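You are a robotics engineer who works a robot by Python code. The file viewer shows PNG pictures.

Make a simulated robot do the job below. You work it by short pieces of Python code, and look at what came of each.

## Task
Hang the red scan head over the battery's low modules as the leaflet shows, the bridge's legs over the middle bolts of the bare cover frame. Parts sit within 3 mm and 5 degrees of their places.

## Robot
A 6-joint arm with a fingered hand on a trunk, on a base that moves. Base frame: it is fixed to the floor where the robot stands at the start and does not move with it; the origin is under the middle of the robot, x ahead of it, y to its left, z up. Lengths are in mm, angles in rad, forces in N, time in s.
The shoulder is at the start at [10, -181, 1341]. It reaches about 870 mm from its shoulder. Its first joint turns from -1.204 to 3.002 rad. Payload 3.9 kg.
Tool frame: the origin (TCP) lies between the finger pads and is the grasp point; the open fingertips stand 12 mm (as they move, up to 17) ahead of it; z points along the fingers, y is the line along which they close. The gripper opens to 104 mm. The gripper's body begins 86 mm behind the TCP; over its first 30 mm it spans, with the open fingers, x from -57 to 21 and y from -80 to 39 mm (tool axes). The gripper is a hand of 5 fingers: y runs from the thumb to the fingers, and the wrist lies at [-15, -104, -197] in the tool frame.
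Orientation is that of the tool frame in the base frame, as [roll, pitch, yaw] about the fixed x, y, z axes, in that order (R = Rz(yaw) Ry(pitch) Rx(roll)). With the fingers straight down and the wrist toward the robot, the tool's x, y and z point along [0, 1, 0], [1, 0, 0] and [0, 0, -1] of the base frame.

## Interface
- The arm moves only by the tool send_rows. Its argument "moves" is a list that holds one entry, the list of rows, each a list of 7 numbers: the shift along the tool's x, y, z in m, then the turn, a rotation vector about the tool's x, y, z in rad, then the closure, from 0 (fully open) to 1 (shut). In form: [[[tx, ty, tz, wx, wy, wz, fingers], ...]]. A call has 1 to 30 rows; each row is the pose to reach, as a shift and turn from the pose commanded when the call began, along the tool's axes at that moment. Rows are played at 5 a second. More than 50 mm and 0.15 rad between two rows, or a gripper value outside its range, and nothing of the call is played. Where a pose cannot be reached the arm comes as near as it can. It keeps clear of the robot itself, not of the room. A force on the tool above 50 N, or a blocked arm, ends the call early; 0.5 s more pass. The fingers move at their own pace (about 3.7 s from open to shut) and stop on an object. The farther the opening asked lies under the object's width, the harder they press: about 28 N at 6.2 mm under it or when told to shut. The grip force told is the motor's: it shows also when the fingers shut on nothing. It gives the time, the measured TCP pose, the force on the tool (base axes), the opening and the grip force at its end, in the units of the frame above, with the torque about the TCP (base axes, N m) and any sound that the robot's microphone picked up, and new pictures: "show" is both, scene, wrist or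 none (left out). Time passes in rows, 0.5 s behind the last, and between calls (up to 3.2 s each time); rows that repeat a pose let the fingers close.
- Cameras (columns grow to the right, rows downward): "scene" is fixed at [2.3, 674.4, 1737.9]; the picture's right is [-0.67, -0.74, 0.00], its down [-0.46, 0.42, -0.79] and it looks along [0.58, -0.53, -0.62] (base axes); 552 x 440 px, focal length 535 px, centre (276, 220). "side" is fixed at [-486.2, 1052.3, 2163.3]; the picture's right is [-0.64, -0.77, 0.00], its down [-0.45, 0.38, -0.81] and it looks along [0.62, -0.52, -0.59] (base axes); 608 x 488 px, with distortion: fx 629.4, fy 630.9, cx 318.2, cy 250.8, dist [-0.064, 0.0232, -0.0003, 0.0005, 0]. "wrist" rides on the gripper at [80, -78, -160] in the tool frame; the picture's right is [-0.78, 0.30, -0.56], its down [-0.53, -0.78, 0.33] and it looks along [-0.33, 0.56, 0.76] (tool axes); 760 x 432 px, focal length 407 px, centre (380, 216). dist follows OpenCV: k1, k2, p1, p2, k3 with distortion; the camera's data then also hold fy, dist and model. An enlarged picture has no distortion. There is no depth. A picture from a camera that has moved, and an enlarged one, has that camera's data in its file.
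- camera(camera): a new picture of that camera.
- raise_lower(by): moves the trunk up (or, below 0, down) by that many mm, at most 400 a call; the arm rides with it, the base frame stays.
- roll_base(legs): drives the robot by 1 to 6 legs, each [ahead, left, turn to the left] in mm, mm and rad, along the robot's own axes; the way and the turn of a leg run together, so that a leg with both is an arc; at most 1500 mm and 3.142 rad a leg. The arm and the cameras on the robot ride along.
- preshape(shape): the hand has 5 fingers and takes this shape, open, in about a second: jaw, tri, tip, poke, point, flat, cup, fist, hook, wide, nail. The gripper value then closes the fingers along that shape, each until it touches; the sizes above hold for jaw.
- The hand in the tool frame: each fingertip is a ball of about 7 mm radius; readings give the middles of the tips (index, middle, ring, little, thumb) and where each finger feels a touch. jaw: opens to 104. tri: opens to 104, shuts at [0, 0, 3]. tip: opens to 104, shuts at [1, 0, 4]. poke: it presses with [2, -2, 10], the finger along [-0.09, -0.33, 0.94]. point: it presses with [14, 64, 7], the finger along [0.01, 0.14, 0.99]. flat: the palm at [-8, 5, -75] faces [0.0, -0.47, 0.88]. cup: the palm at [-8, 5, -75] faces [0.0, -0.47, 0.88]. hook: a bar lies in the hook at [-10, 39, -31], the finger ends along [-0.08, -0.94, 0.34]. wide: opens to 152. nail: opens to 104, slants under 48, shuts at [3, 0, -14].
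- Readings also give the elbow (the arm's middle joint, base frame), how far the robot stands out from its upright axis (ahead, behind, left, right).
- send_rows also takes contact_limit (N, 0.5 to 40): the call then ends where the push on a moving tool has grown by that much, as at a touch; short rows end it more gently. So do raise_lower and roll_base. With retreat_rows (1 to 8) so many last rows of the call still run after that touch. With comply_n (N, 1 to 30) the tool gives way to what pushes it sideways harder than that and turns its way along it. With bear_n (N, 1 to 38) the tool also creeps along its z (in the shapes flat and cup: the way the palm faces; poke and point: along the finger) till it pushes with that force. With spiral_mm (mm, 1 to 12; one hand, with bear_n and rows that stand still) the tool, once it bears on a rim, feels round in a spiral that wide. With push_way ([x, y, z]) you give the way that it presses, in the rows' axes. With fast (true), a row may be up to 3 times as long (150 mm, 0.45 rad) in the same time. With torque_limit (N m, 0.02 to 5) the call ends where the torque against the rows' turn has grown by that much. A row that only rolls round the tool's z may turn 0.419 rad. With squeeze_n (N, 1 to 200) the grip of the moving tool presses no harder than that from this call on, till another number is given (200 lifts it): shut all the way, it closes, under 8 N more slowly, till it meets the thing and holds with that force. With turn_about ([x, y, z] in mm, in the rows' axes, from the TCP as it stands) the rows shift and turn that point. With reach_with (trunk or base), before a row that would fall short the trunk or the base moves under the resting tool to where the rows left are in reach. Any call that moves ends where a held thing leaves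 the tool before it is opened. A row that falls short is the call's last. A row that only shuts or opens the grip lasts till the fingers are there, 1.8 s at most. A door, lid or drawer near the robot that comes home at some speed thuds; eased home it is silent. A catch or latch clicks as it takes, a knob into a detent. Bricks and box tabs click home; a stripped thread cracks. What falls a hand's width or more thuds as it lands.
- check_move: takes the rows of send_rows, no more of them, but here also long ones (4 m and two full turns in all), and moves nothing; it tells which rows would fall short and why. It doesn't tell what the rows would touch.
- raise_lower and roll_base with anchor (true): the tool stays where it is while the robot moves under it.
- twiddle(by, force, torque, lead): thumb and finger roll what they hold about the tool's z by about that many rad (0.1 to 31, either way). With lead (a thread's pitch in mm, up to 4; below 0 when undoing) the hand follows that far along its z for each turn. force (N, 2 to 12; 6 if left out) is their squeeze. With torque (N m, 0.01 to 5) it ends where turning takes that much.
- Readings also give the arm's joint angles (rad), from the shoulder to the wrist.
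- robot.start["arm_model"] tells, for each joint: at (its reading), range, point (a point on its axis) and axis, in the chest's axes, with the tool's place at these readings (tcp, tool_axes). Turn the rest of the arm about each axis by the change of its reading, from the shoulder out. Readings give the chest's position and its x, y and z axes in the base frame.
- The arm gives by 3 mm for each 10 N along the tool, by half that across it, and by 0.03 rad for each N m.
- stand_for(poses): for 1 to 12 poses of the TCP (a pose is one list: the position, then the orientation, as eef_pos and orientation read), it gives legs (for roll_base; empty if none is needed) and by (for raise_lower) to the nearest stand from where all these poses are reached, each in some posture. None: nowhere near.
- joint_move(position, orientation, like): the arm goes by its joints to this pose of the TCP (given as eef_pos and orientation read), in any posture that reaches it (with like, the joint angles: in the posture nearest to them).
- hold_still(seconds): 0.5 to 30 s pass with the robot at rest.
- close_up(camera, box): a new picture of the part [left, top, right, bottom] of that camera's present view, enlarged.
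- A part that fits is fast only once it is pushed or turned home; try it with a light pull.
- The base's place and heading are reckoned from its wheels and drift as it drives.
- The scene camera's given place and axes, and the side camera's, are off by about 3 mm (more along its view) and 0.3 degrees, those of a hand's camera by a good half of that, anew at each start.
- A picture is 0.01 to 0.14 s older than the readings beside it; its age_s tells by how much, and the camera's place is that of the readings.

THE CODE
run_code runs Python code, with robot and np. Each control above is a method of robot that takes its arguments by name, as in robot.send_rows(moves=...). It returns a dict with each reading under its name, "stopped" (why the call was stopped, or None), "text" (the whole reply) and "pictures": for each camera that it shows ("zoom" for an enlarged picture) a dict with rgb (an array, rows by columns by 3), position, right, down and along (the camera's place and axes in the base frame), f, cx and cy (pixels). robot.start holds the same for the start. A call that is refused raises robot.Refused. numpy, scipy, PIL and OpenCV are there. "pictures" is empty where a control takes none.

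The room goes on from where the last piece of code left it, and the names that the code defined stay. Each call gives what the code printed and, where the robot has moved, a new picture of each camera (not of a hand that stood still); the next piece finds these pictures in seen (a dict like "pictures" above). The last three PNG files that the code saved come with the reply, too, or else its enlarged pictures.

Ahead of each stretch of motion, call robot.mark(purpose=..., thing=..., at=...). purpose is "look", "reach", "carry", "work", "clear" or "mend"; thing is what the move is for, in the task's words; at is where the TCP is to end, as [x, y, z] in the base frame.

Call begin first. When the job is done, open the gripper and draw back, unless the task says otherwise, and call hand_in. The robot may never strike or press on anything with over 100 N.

Request:
begin()

```text
The code runs in /workdir/runs/start0.
time_s: 0.0
eef_pos: [594.0, -138.9, 1303.2]
orientation: [-3.14, -0.001, 1.571]
force: [-0.4, 0.0, -0.5]
moment: [0.01, 0.01, -0.02]
grip_width: 103.5
finger_force: 0.1
shape: jaw
fingertips: [[5.7, 58.3, 2.7], [-10.8, 58.8, 3.7], [-28.7, 59.1, 0.5], [-43.2, 57.3, -18.4], [-0.5, -59.3, 2.1]]
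joint angles: [1.187, -0.234, 0.0, 1.47, -0.222, -2.011, 0.026]
elbow: [321.2, -104.5, 1248.6]
trunk travel left (down, up): [-443.0, 14.0]
robot x, y, heading: [-3.6, -2.6, 0.002]
stands out: [671.0, 284.0, 284.0, 284.0]
chest position: [-26.8, -1.8, 1339.8]
chest axes: [[1.0, 0.0, -0.0027], [0.0, 1.0, 0.0014], [0.0027, -0.0014, 1.0]]
at 0 s; pictures: scene, wrist, side
```

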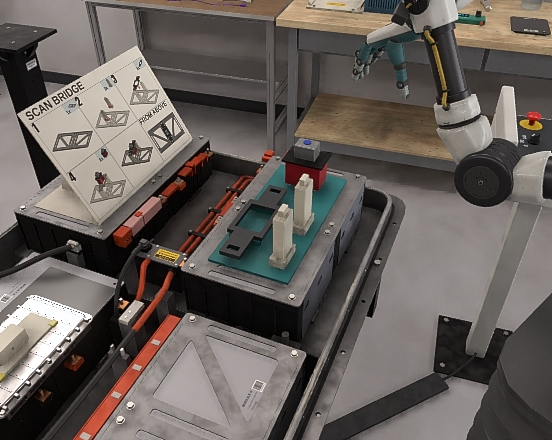

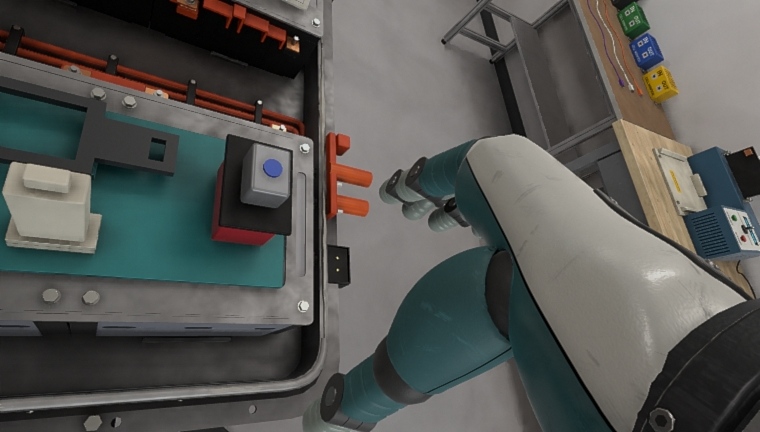

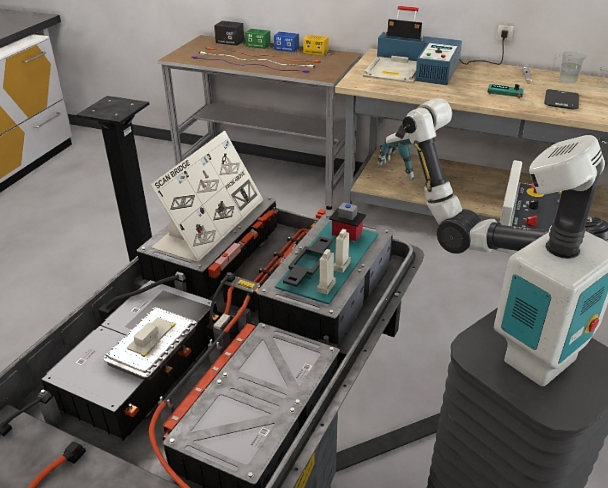

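```python
from PIL import Image
def save(p,name,scale=1):
    im=Image.fromarray(np.asarray(p['rgb']).astype(np.uint8))
    if scale!=1: im=im.resize((int(im.width*scale),int(im.height*scale)),Image.LANCZOS)
    im.save(name)
def zoom(cam,box,name=None,scale=1):
    r=robot.close_up(camera=cam,box=box)
    p=r['pictures']['zoom']
    if name: save(p,name,scale)
    return p
z=zoom('scene',[10,40,200,230],'a.png')
print({k:(v if k!='rgb' else v.shape) for k,v in z.items()})
z2=zoom('scene',[195,125,365,295],'b.png')
z3=zoom('side',[150,310,350,488],'c.png')
print(robot.start.keys())
print(robot.start['arm_model'])
print(robot.start['text'])
```

```text
{'position': array([   2.3,  674.4, 1737.9]), 'right': array([-0.6718, -0.7407,  0.    ]), 'down': array([-0.4583,  0.4157, -0.7856]), 'along': array([ 0.5819, -0.5278, -0.6187]), 'f': 1238.7, 'cx': 639.2, 'cy': 416.8, 'age_s': 0.071, 'rgb': (440, 552, 3)}
dict_keys(['stopped', 'text', 'time_s', 'eef_pos', 'orientation', 'force', 'moment', 'grip_width', 'finger_force', 'shape', 'fingertips', 'joint angles', 'elbow', 'trunk travel left (down, up)', 'robot x, y, heading', 'stands out', 'chest position', 'chest axes', 'pictures', 'arm_model'])
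{'at': [1.18647, -0.23387, 0.0, 1.46974, -0.22183, -2.01149, 0.02601], 'range': [[-1.15192, 2.96706], [-0.40143, 2.56563], [0.0, 0.0], [0.03491, 2.51327], [-2.86234, 2.86234], [-2.00713, 2.00713], [-3.00197, 3.00197]], 'point': [[37.6, -109.7, 1.2], [37.6, -179.4, 1.3], [127.2, -156.4, -34.8], [347.4, -102.8, -91.3], [418.0, -93.6, -18.9], [514.5, -150.2, 164.8], [547.8, -150.3, 121.0]], 'axis': [[0.0, -1.0, 0.0014], [-0.3733, -0.0013, -0.9277], [0.0, 0.0, 0.0], [0.215, -0.9729, -0.0851], [0.4625, 0.0247, 0.8863], [0.0205, -0.9996, 0.0171], [0.6044, -0.0013, -0.7967]], 'slides': [False, False, False, False, False, False, False], 'tcp': [619.6, -135.5, -32.1], 'tool_axes': [[0.0002, 1.0, -0.0014], [1.0, -0.0002, 0.0032], [0.0032, -0.0014, -1.0]]}
time_s: 0.0
eef_pos: [594.0, -138.9, 1303.2]
orientation: [-3.14, -0.001, 1.571]
force: [-0.4, 0.0, -0.5]
moment: [0.01, 0.01, -0.02]
grip_width: 103.5
finger_force: 0.1
shape: jaw
fingertips: [[5.7, 58.3, 2.7], [-10.8, 58.8, 3.7], [-28.7, 59.1, 0.5], [-43.2, 57.3, -18.4], [-0.5, -59.3, 2.1]]
joint angles: [1.187, -0.234, 0.0, 1.47, -0.222, -2.011, 0.026]
elbow: [321.2, -104.5, 1248.6]
trunk travel left (down, up): [-443.0, 14.0]
robot x, y, heading: [-3.6, -2.6, 0.002]
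stands out: [671.0, 284.0, 284.0, 284.0]
chest position: [-26.8, -1.8, 1339.8]
chest axes: [[1.0, 0.0, -0.0027], [0.0, 1.0, 0.0014], [0.0027, -0.0014, 1.0]]
at 0 s; pictures: a.png, b.png, c.png
```

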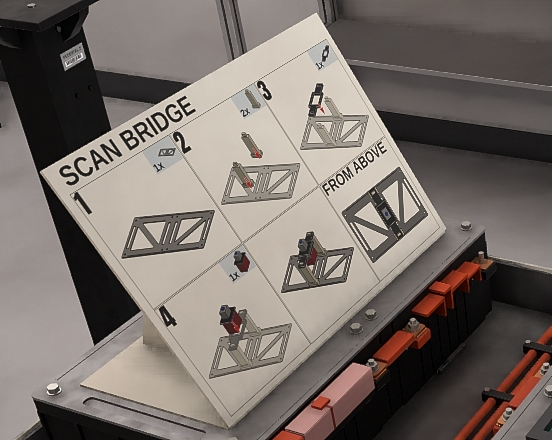

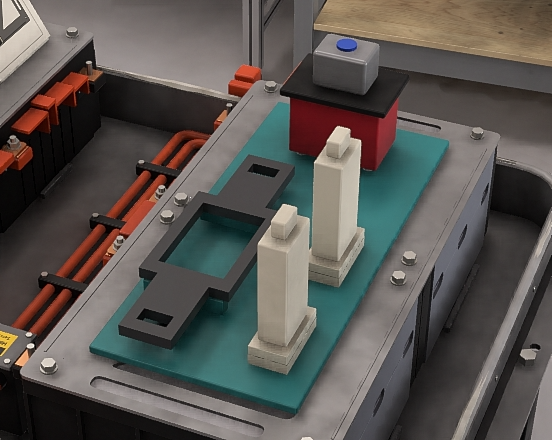

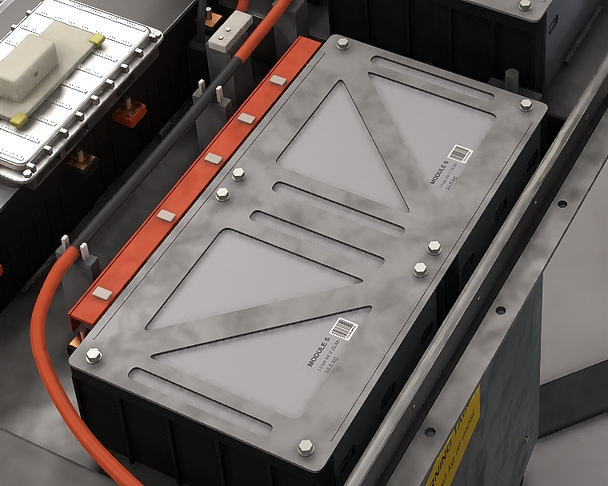

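```python
def z6(cam,c,name,fac=6,scale=2):
    W,H={'scene':(552,440),'side':(608,488),'wrist':(760,432)}[cam]
    w,h=W/fac,H/fac
    l=min(max(c[0]-w/2,0),W-w); t=min(max(c[1]-h/2,0),H-h)
    return zoom(cam,[l,t,l+w,t+h],name,scale)
z6('scene',(115,105),'a.png');z6('scene',(112,175),'b.png');z6('scene',(155,125),'c.png')
```

```text
at 0 s; pictures: a.png, b.png, c.png
```

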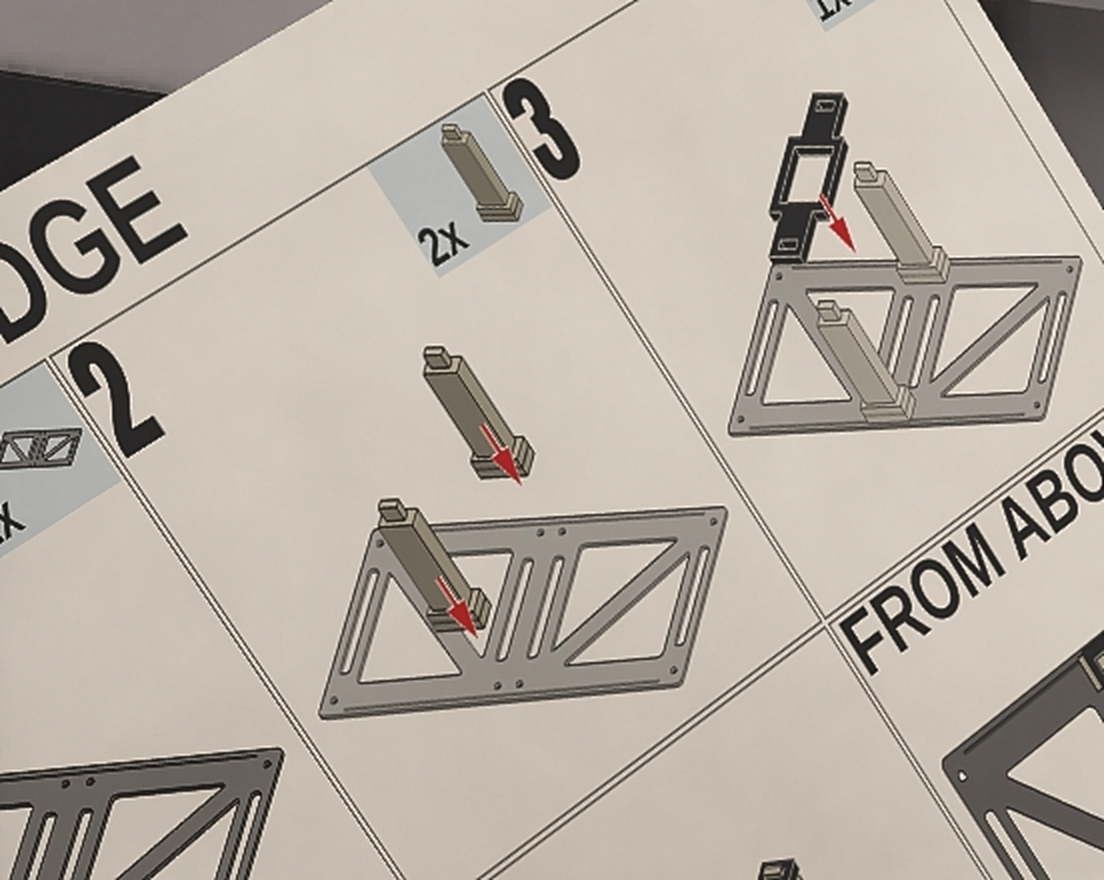

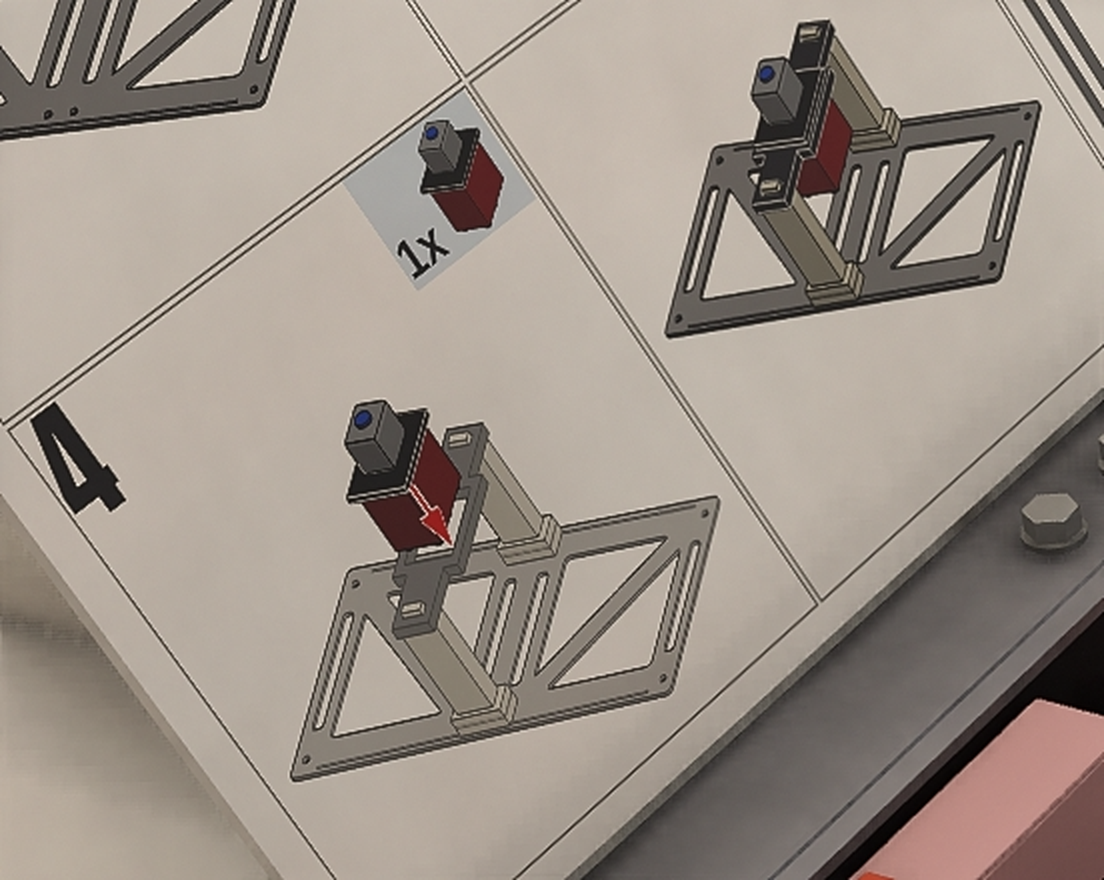

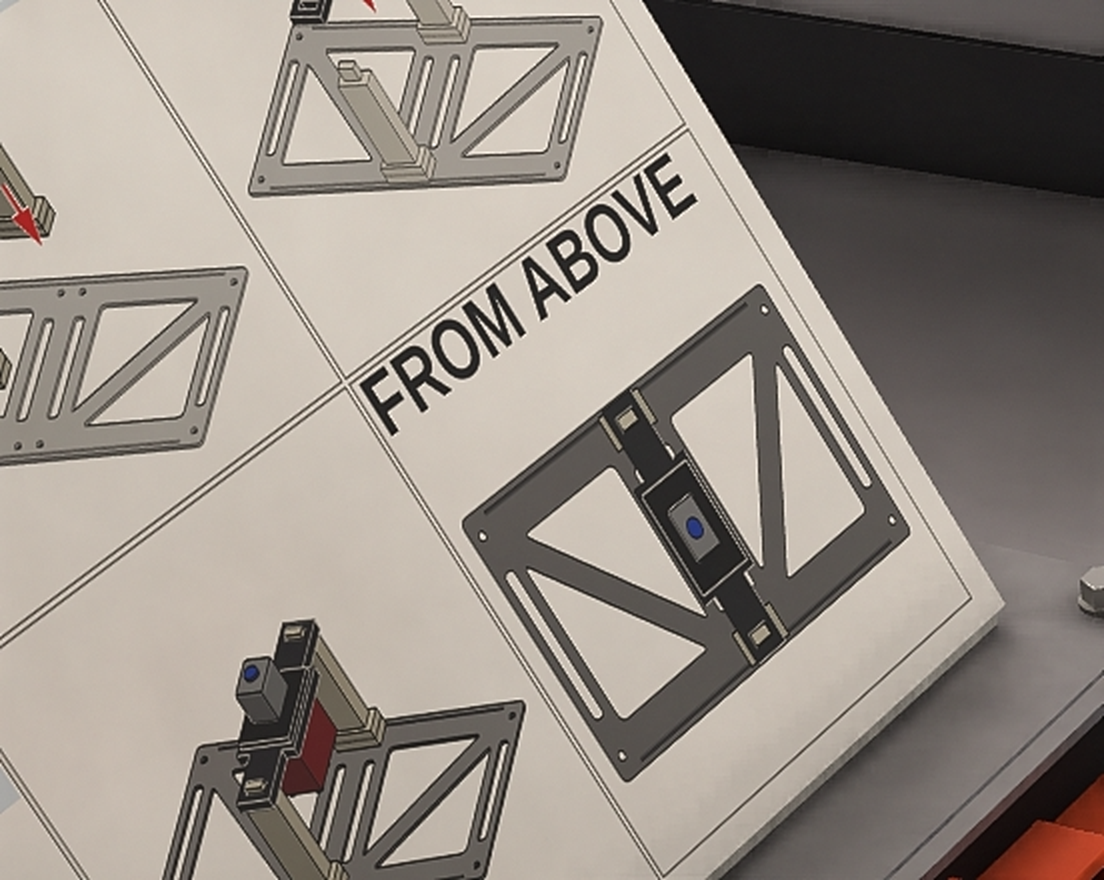

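```python
Z={}
Z['s_legs']=z6('scene',(292,222),'a.png',fac=4.2)
Z['d_legs']=z6('side',(333,262),'b.png',fac=6)
Z['w_leg']=z6('wrist',(80,170),'c.png',fac=2.2)
```

```text
at 0 s; pictures: a.png, b.png, c.png
```

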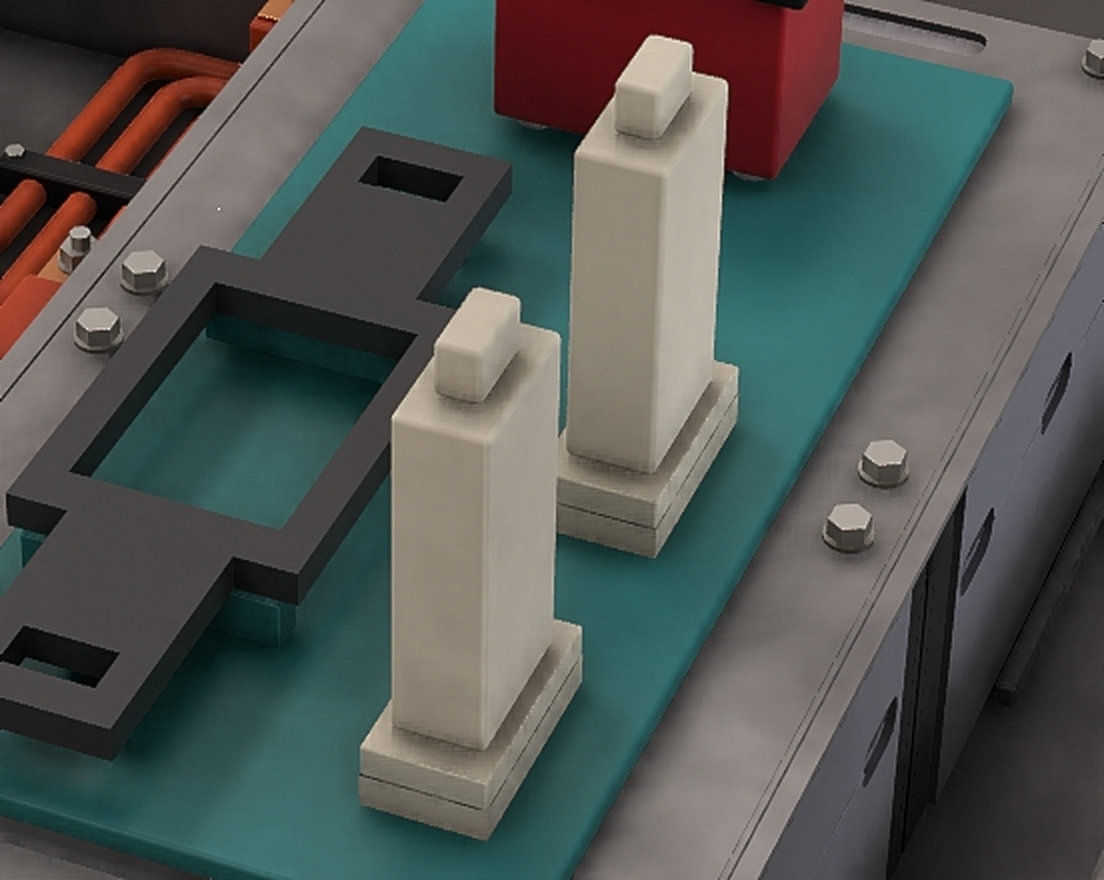

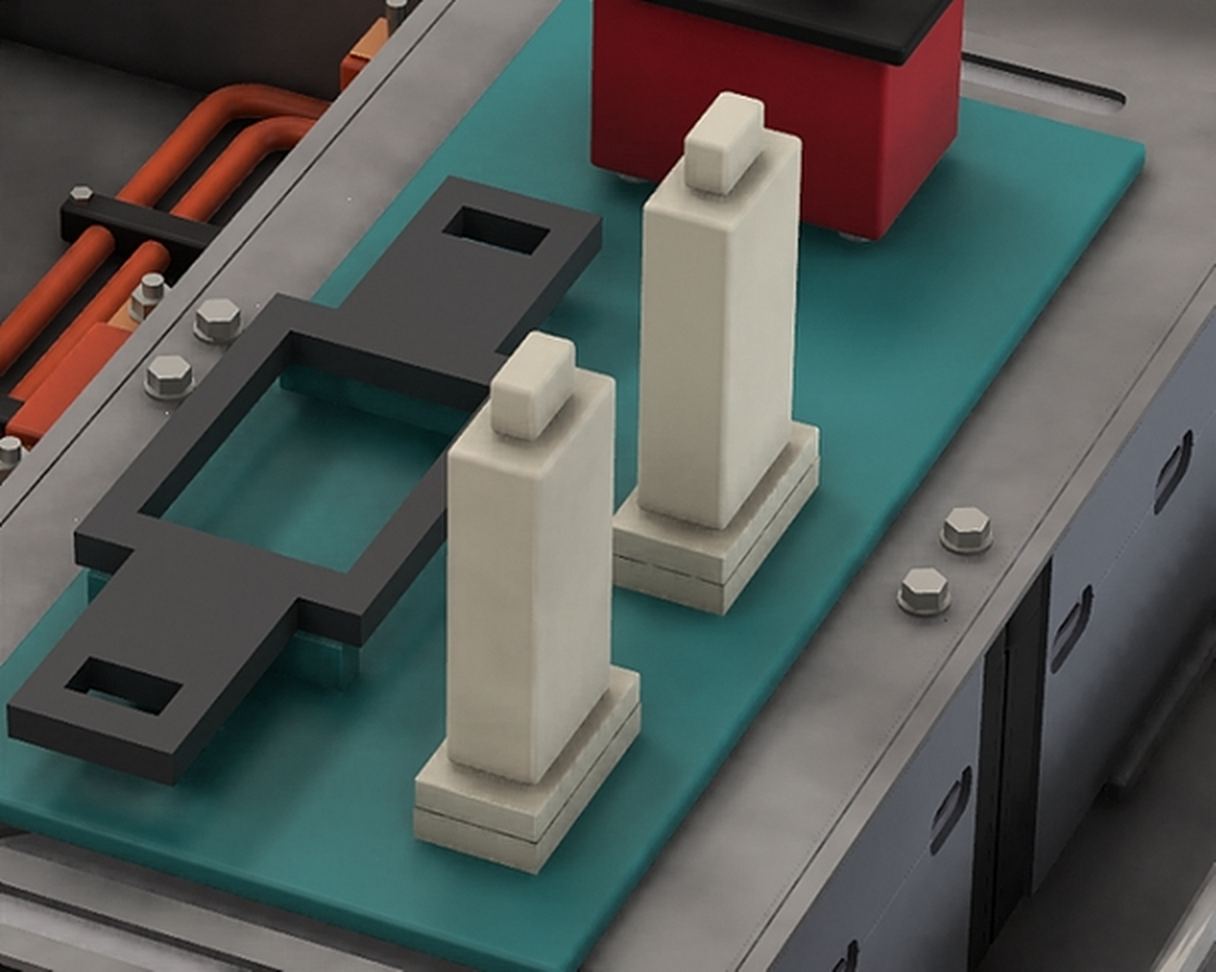

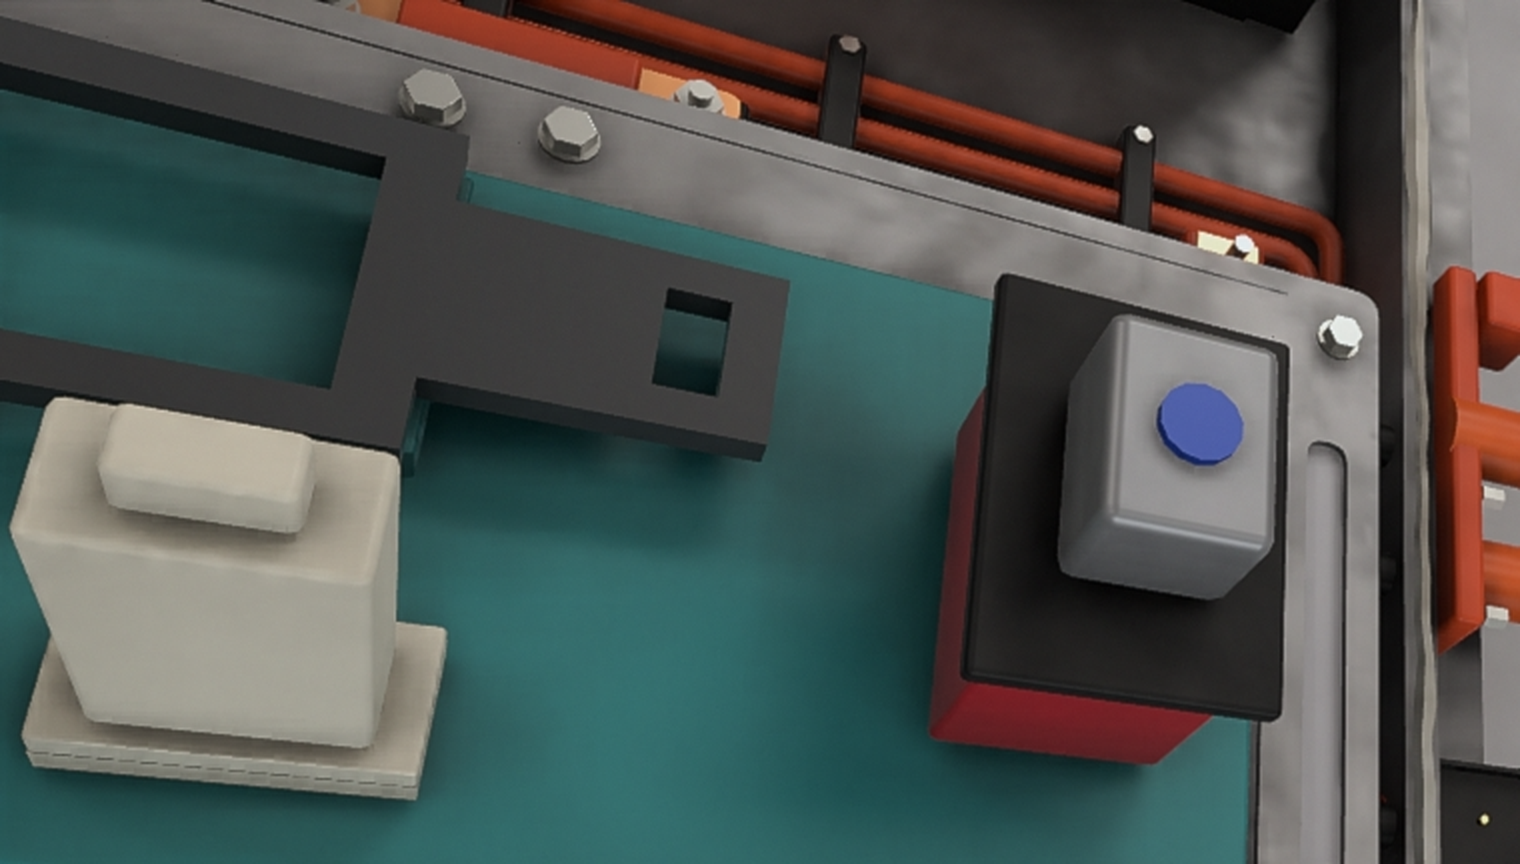

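```python
from scipy.spatial.transform import Rotation as Ro
from scipy.optimize import least_squares
np.set_printoptions(precision=2,suppress=True,linewidth=150)
def ray(p,u,v,s=2):
    u=u/s;v=v/s
    d=np.array(p['along'])+np.array(p['right'])*(u-p['cx'])/p['f']+np.array(p['down'])*(v-p['cy'])/p.get('fy',p['f'])
    return np.array(p['position'],float),d/np.linalg.norm(d)
def proj(p,X,s=2):
    X=np.atleast_2d(X)-np.array(p['position'])
    z=X@np.array(p['along'])
    return np.stack([p['cx']+p['f']*(X@np.array(p['right']))/z,p['cy']+p.get('fy',p['f'])*(X@np.array(p['down']))/z],1)*s
def tri(obs):
    A=np.zeros((3,3));b=np.zeros(3);rs=[]
    for p,u,v in obs:
        o,d=ray(p,u,v);M=np.eye(3)-np.outer(d,d);A+=M;b+=M@o;rs.append((o,M))
    X=np.linalg.solve(A,b)
    return X,[round(float(np.linalg.norm(M@(X-o))),1) for o,M in rs]
def onz(p,u,v,z,s=2):
    o,d=ray(p,u,v,s);return o+d*(z-o[2])/d[2]
S,D,W=Z['s_legs'],Z['d_legs'],Z['w_leg']
for k in Z: print(k,{a:b for a,b in Z[k].items() if a!='rgb'})
pts={'bolt far L':[(S,98,321),(D,168,369),(W,431,94)],
'bolt far R':[(S,143,264),(D,217,312),(W,568,131)],
'beam c1':[(S,362,126),(D,449,175),(W,790,282)],
'beam c2':[(S,513,162),(D,602,215),(W,767,445)],
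'beam win':[(S,217,283),(D,292,331),(W,386,157)],
'leg top':[(S,575,152),(D,643,207),(W,52,398)],
'leg top2':[(S,729,80),(D,803,136),(W,400,455)],
'leg foot':[(S,655,558),(D,722,617),(W,32,767)],
'leg foot2':[(S,738,424),(D,818,484),(W,416,800)],
}
for k,o in pts.items(): print(k,*tri(o),*tri([o[0],o[2]]),*tri([o[1],o[2]]))
Z['s_fr']=z6('scene',(200,385),'a.png',fac=2.4)
Z['d_fr']=z6('side',(255,405),'b.png',fac=3)
Z['w_all']=z6('wrist',(150,290),'c.png',fac=2.2)
```

```text
s_legs {'position': array([   2.3,  674.4, 1737.9]), 'right': array([-0.67, -0.74,  0.  ]), 'down': array([-0.46,  0.42, -0.79]), 'along': array([ 0.58, -0.53, -0.62]), 'f': 2245.7, 'cx': 208.8, 'cy': 211.6, 'age_s': 0.071}
d_legs {'position': array([-486.2, 1052.3, 2163.3]), 'right': array([-0.64, -0.77,  0.  ]), 'down': array([-0.45,  0.38, -0.81]), 'along': array([ 0.62, -0.52, -0.59]), 'f': 3767.1, 'cx': 215.2, 'cy': 176.2, 'age_s': 0.075}
w_leg {'position': array([ 516.1,  -60.1, 1463.4]), 'right': array([ 0.3 , -0.78,  0.56]), 'down': array([-0.78, -0.53, -0.33]), 'along': array([ 0.55, -0.33, -0.76]), 'f': 895.8, 'cx': 835.8, 'cy': 317.2, 'age_s': 0.042}
bolt far L [ 765.27   95.31 1020.01] [1.5, 0.4, 1.2] [ 765.53   95.45 1019.85] [1.3, 1.3] [ 764.57   94.98 1019.85] [0.4, 0.4]
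bolt far R [ 777.05   69.9  1019.91] [1.7, 0.5, 1.3] [ 777.43   70.08 1019.6 ] [1.4, 1.4] [ 776.19   69.51 1019.87] [0.5, 0.5]
beam c1 [ 759.35    6.35 1044.98] [1.5, 1.0, 0.5] [ 759.94    6.6  1044.81] [1.0, 1.0] [ 758.51    6.04 1045.09] [0.2, 0.2]
beam c2 [ 719.24  -12.14 1045.26] [1.3, 0.8, 0.5] [ 719.66  -11.93 1045.13] [0.9, 0.9] [ 718.53  -12.41 1045.36] [0.1, 0.1]
beam win [ 730.63   82.58 1045.69] [1.1, 1.0, 0.1] [ 731.19   82.89 1045.57] [0.6, 0.6] [ 730.01   82.27 1045.81] [0.4, 0.4]
leg top [ 622.95   59.73 1131.31] [1.3, 0.8, 0.6] [ 623.23   59.91 1131.47] [0.9, 0.9] [ 622.39   59.46 1131.08] [0.1, 0.1]
leg top2 [ 627.24   12.45 1133.23] [6.0, 7.8, 13.8] [ 630.29   14.39 1134.77] [9.9, 9.9] [ 629.72   13.47 1134.59] [10.8, 10.8]
leg foot [ 594.57   55.84 1021.53] [1.6, 0.5, 1.1] [ 594.7    55.91 1021.86] [1.3, 1.3] [ 593.93   55.56 1021.17] [0.3, 0.3]
leg foot2 [ 620.15    0.81 1020.69] [1.2, 0.5, 0.7] [ 620.4     0.98 1020.32] [0.9, 0.9] [ 619.54    0.49 1021.04] [0.2, 0.2]
at 0 s; pictures: a.png, b.png, c.png
```

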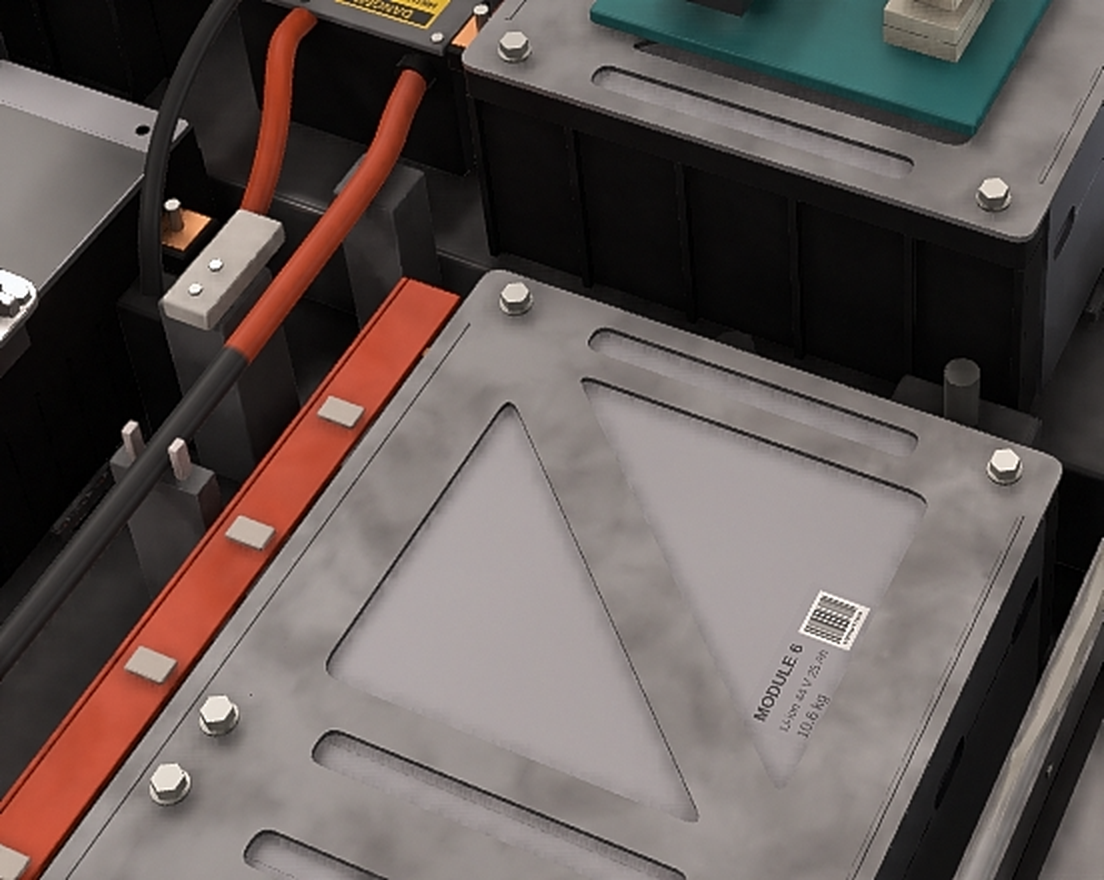

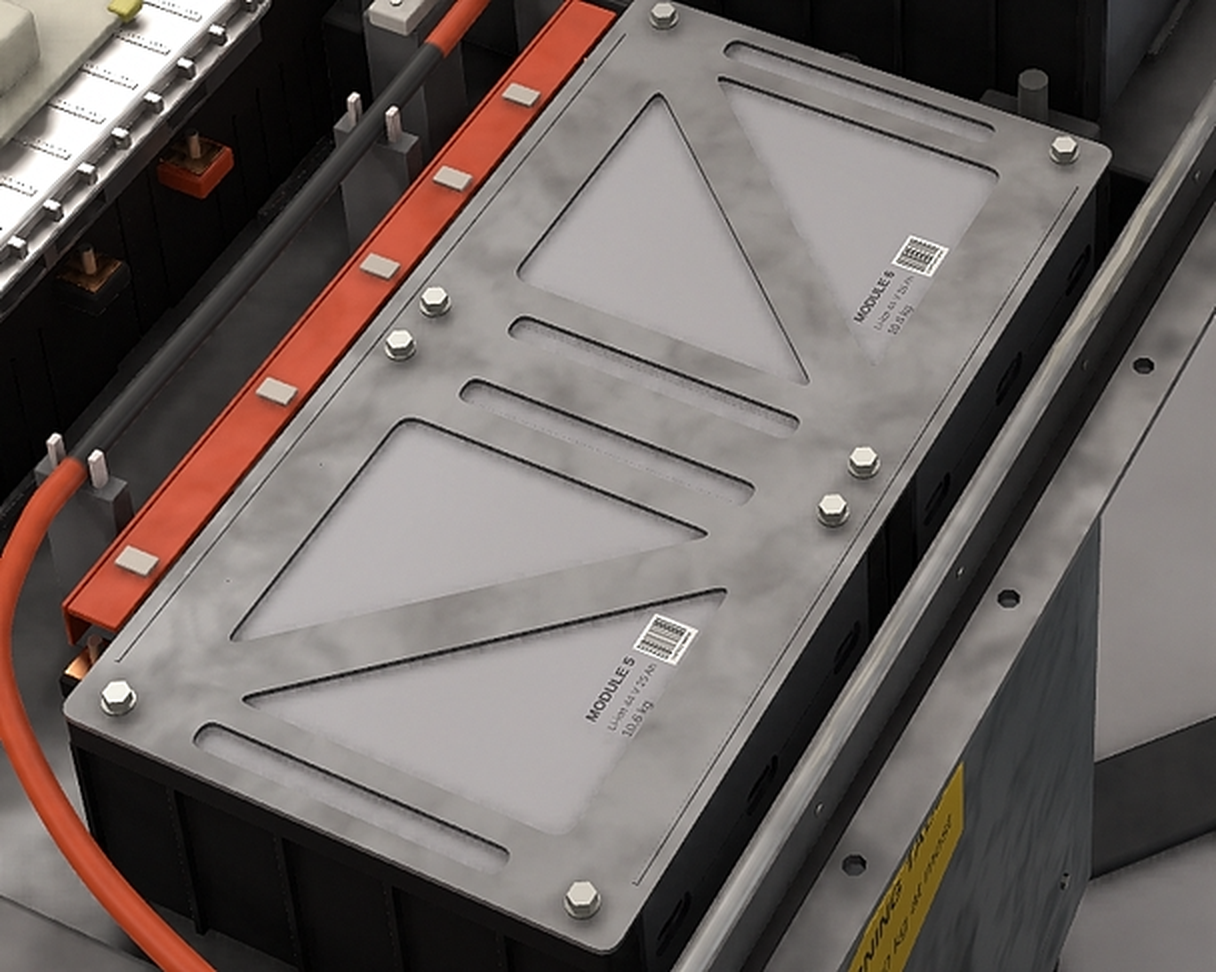

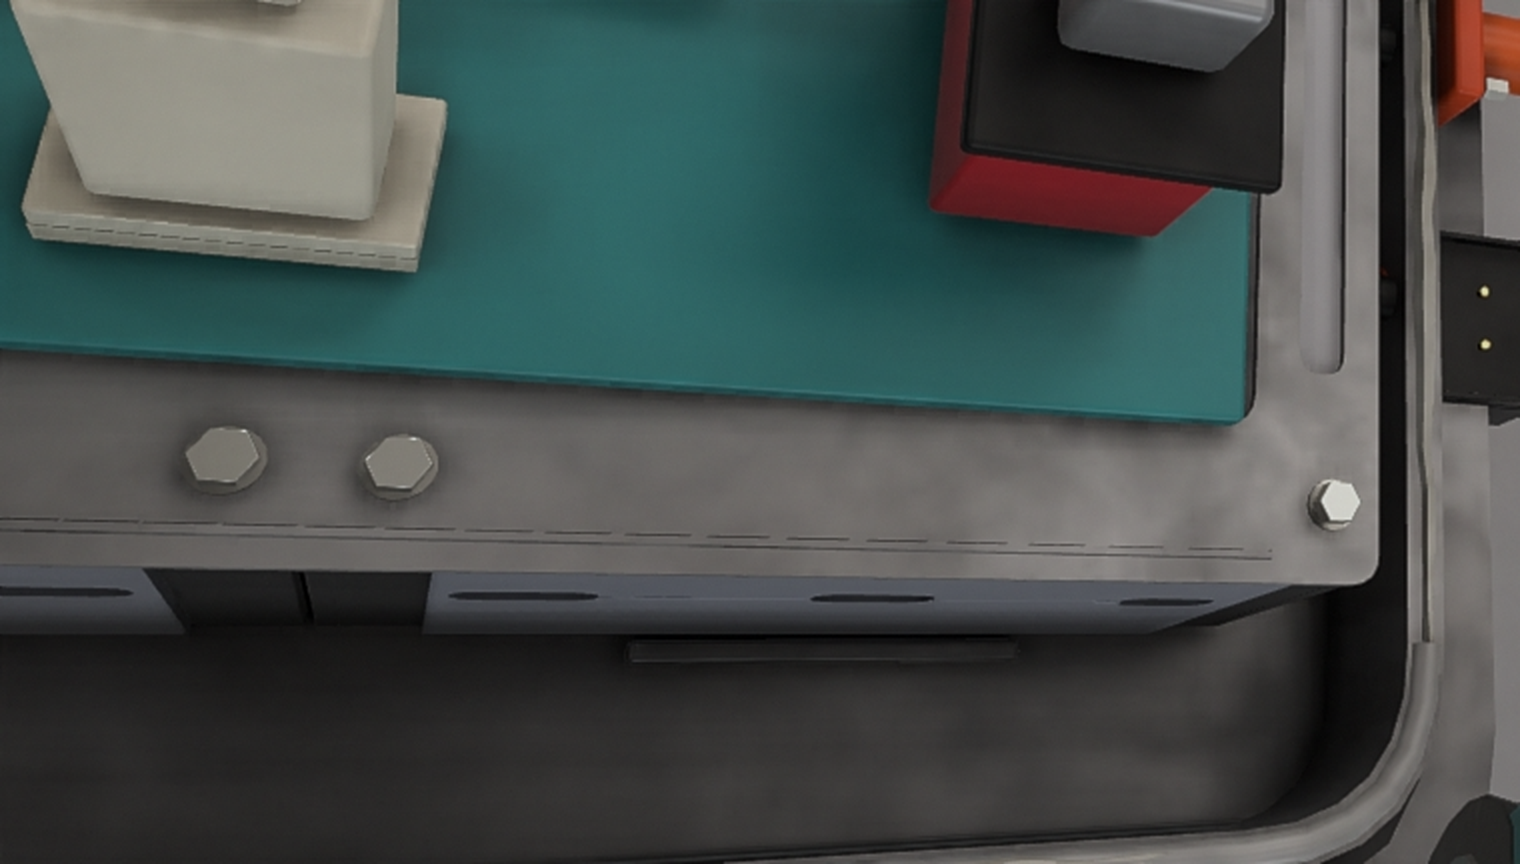

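```python
import cv2
from PIL import ImageDraw
W2=Z['w_all']
print(tri([(S,849,518),(D,924,584),(W2,222,455)]),tri([(S,883,455),(D,966,523),(W2,399,462)]))
SF,DF=Z['s_fr'],Z['d_fr']
for a,b in [((515,293),(663,12)),((1005,461),(1064,146)),((217,710),(434,297)),((168,778),(399,341))]:
    print(tri([(SF,*a),(DF,*b)]))
for z in [920,940,950,960,980]:
    P=[onz(DF,*b,z) for b in [(434,297),(399,341),(863,458),(833,506),(663,12),(1064,146),(117,693),(582,896)]]
    print(z,np.linalg.norm(P[0]-P[2]),np.linalg.norm(P[0]-P[1]),np.linalg.norm(P[4]-P[6]),P[0],P[2])
full=robot.start['pictures']
print({k:{a:b for a,b in v.items() if a!='rgb'} for k,v in full.items()})
```

```text
(array([ 574.29,    6.97, 1019.74]), [1.8, 0.7, 1.1]) (array([ 586.43,  -18.67, 1019.15]), [1.9, 0.7, 1.1])
(array([627.23, 325.41, 947.09]), [1.0, 1.0])
(array([436.41, 234.73, 944.05]), [0.5, 0.5])
(array([537.52, 513.07, 952.29]), [0.6, 0.6])
(array([526.7 , 538.22, 951.  ]), [0.6, 0.6])
920 216.79759524634082 29.063801801858126 446.2853954636523 [564.17 498.51 920.  ] [367.22 407.9  920.  ]
940 213.31014096746472 28.596275029528716 439.1063494495987 [547.28 507.42 940.  ] [353.49 418.26 940.  ]
950 211.56641382802658 28.36251164336407 435.51682644257164 [538.83 511.87 950.  ] [346.63 423.45 950.  ]
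960 209.82268668858865 28.12874825719942 431.92730343554484 [530.38 516.33 960.  ] [339.76 428.63 960.  ]
980 206.3352324097124 27.66122148486984 424.7482574214912 [513.48 525.23 980.  ] [326.03 439.   980.  ]
{'scene': {'position': array([   2.3,  674.4, 1737.9]), 'right': array([-0.67, -0.74,  0.  ]), 'down': array([-0.46,  0.42, -0.79]), 'along': array([ 0.58, -0.53, -0.62]), 'f': 534.9, 'cx': 276.0, 'cy': 220.0, 'age_s': 0.071}, 'wrist': {'position': array([ 516.1,  -60.1, 1463.4]), 'right': array([ 0.3 , -0.78,  0.56]), 'down': array([-0.78, -0.53, -0.33]), 'along': array([ 0.55, -0.33, -0.76]), 'f': 407.3, 'cx': 380.0, 'cy': 216.0, 'age_s': 0.042}, 'side': {'position': array([-486.2, 1052.3, 2163.3]), 'right': array([-0.64, -0.77,  0.  ]), 'down': array([-0.45,  0.38, -0.81]), 'along': array([ 0.62, -0.52, -0.59]), 'f': 629.4, 'cx': 318.2, 'cy': 250.8, 'fy': 630.9, 'dist': array([-0.06,  0.02, -0.  ,  0.  ,  0.  ]), 'model': 'radial', 'age_s': 0.075}}
at 0 s; pictures: none, as the robot has not moved
```

```python
am=robot.start['arm_model']
AT=np.array(am['at']);PT=np.array(am['point'],float);AX=np.array(am['axis'],float);RNG=np.array(am['range'])
def fk(q):
    R=np.eye(3);t=np.zeros(3);pts=[]
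    for i in range(7):
        pts.append(R@PT[i]+t)
        if i==2: continue
        Ri=Ro.from_rotvec(AX[i]/np.linalg.norm(AX[i])*(q[i]-AT[i])).as_matrix()
        t=R@(PT[i]-Ri@PT[i])+t;R=R@Ri
    return R@np.array(am['tcp'])+t,R@np.array(am['tool_axes']).T,np.array(pts)
print(fk(robot.start['joint angles']))
print(fk(np.zeros(7)))
yaw=np.radians(24.8)
def ori(a): return [np.pi,0,np.pi/2+a]
poses=[[625,36,1110]+ori(yaw),[585,120,1110]+ori(yaw),[530,527,1037]+ori(yaw),[338,438,1037]+ori(yaw),[690,105,1041]+ori(yaw),[700,-80,1110]+ori(yaw),[434,482,1170]+ori(yaw)]
for extra in [[],[[434,482,1062]+ori(yaw+np.pi/2)],[[434,482,1062]+ori(yaw-np.pi/2)]]:
    try: print(robot.stand_for(poses=poses+extra)['text'])
    except Exception as e: print(e)
Z['s_head']=z6('scene',(307,165),'a.png',fac=6)
Z['w_head']=z6('wrist',(255,190),'b.png',fac=3.5)
z6('side',(450,400),'c.png',fac=2)
```

```text
(array([ 619.69, -135.47,  -31.67]), array([[ 0.,  1.,  0.],
       [ 1., -0., -0.],
       [-0.,  0., -1.]]), array([[  37.6 , -109.7 ,    1.2 ],
       [  37.6 , -179.4 ,    1.3 ],
       [ 127.22, -156.39,  -34.75],
       [ 347.44, -102.76,  -91.13],
       [ 417.98,  -93.56,  -18.68],
       [ 514.33, -150.17,  165.1 ],
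       [ 547.69, -150.27,  121.34]]))
(array([   3.83, -227.36, -853.1 ]), array([[-0. ,  0.8, -0.6],
       [ 1. , -0. , -0. ],
       [-0. , -0.6, -0.8]]), array([[  37.6 , -109.7 ,    1.2 ],
       [  37.6 , -179.4 ,    1.3 ],
       [  37.76, -179.5 ,  -98.  ],
       [  68.03, -179.83, -329.6 ],
       [  38.31, -180.03, -426.69],
       [  38.73, -242.03, -632.65],
       [  38.87, -242.14, -687.67]]))
legs: None
by: None
legs: None
by: None
legs: None
by: None
at 0 s; pictures: scene, wrist, side, a.png, b.png, c.png
```

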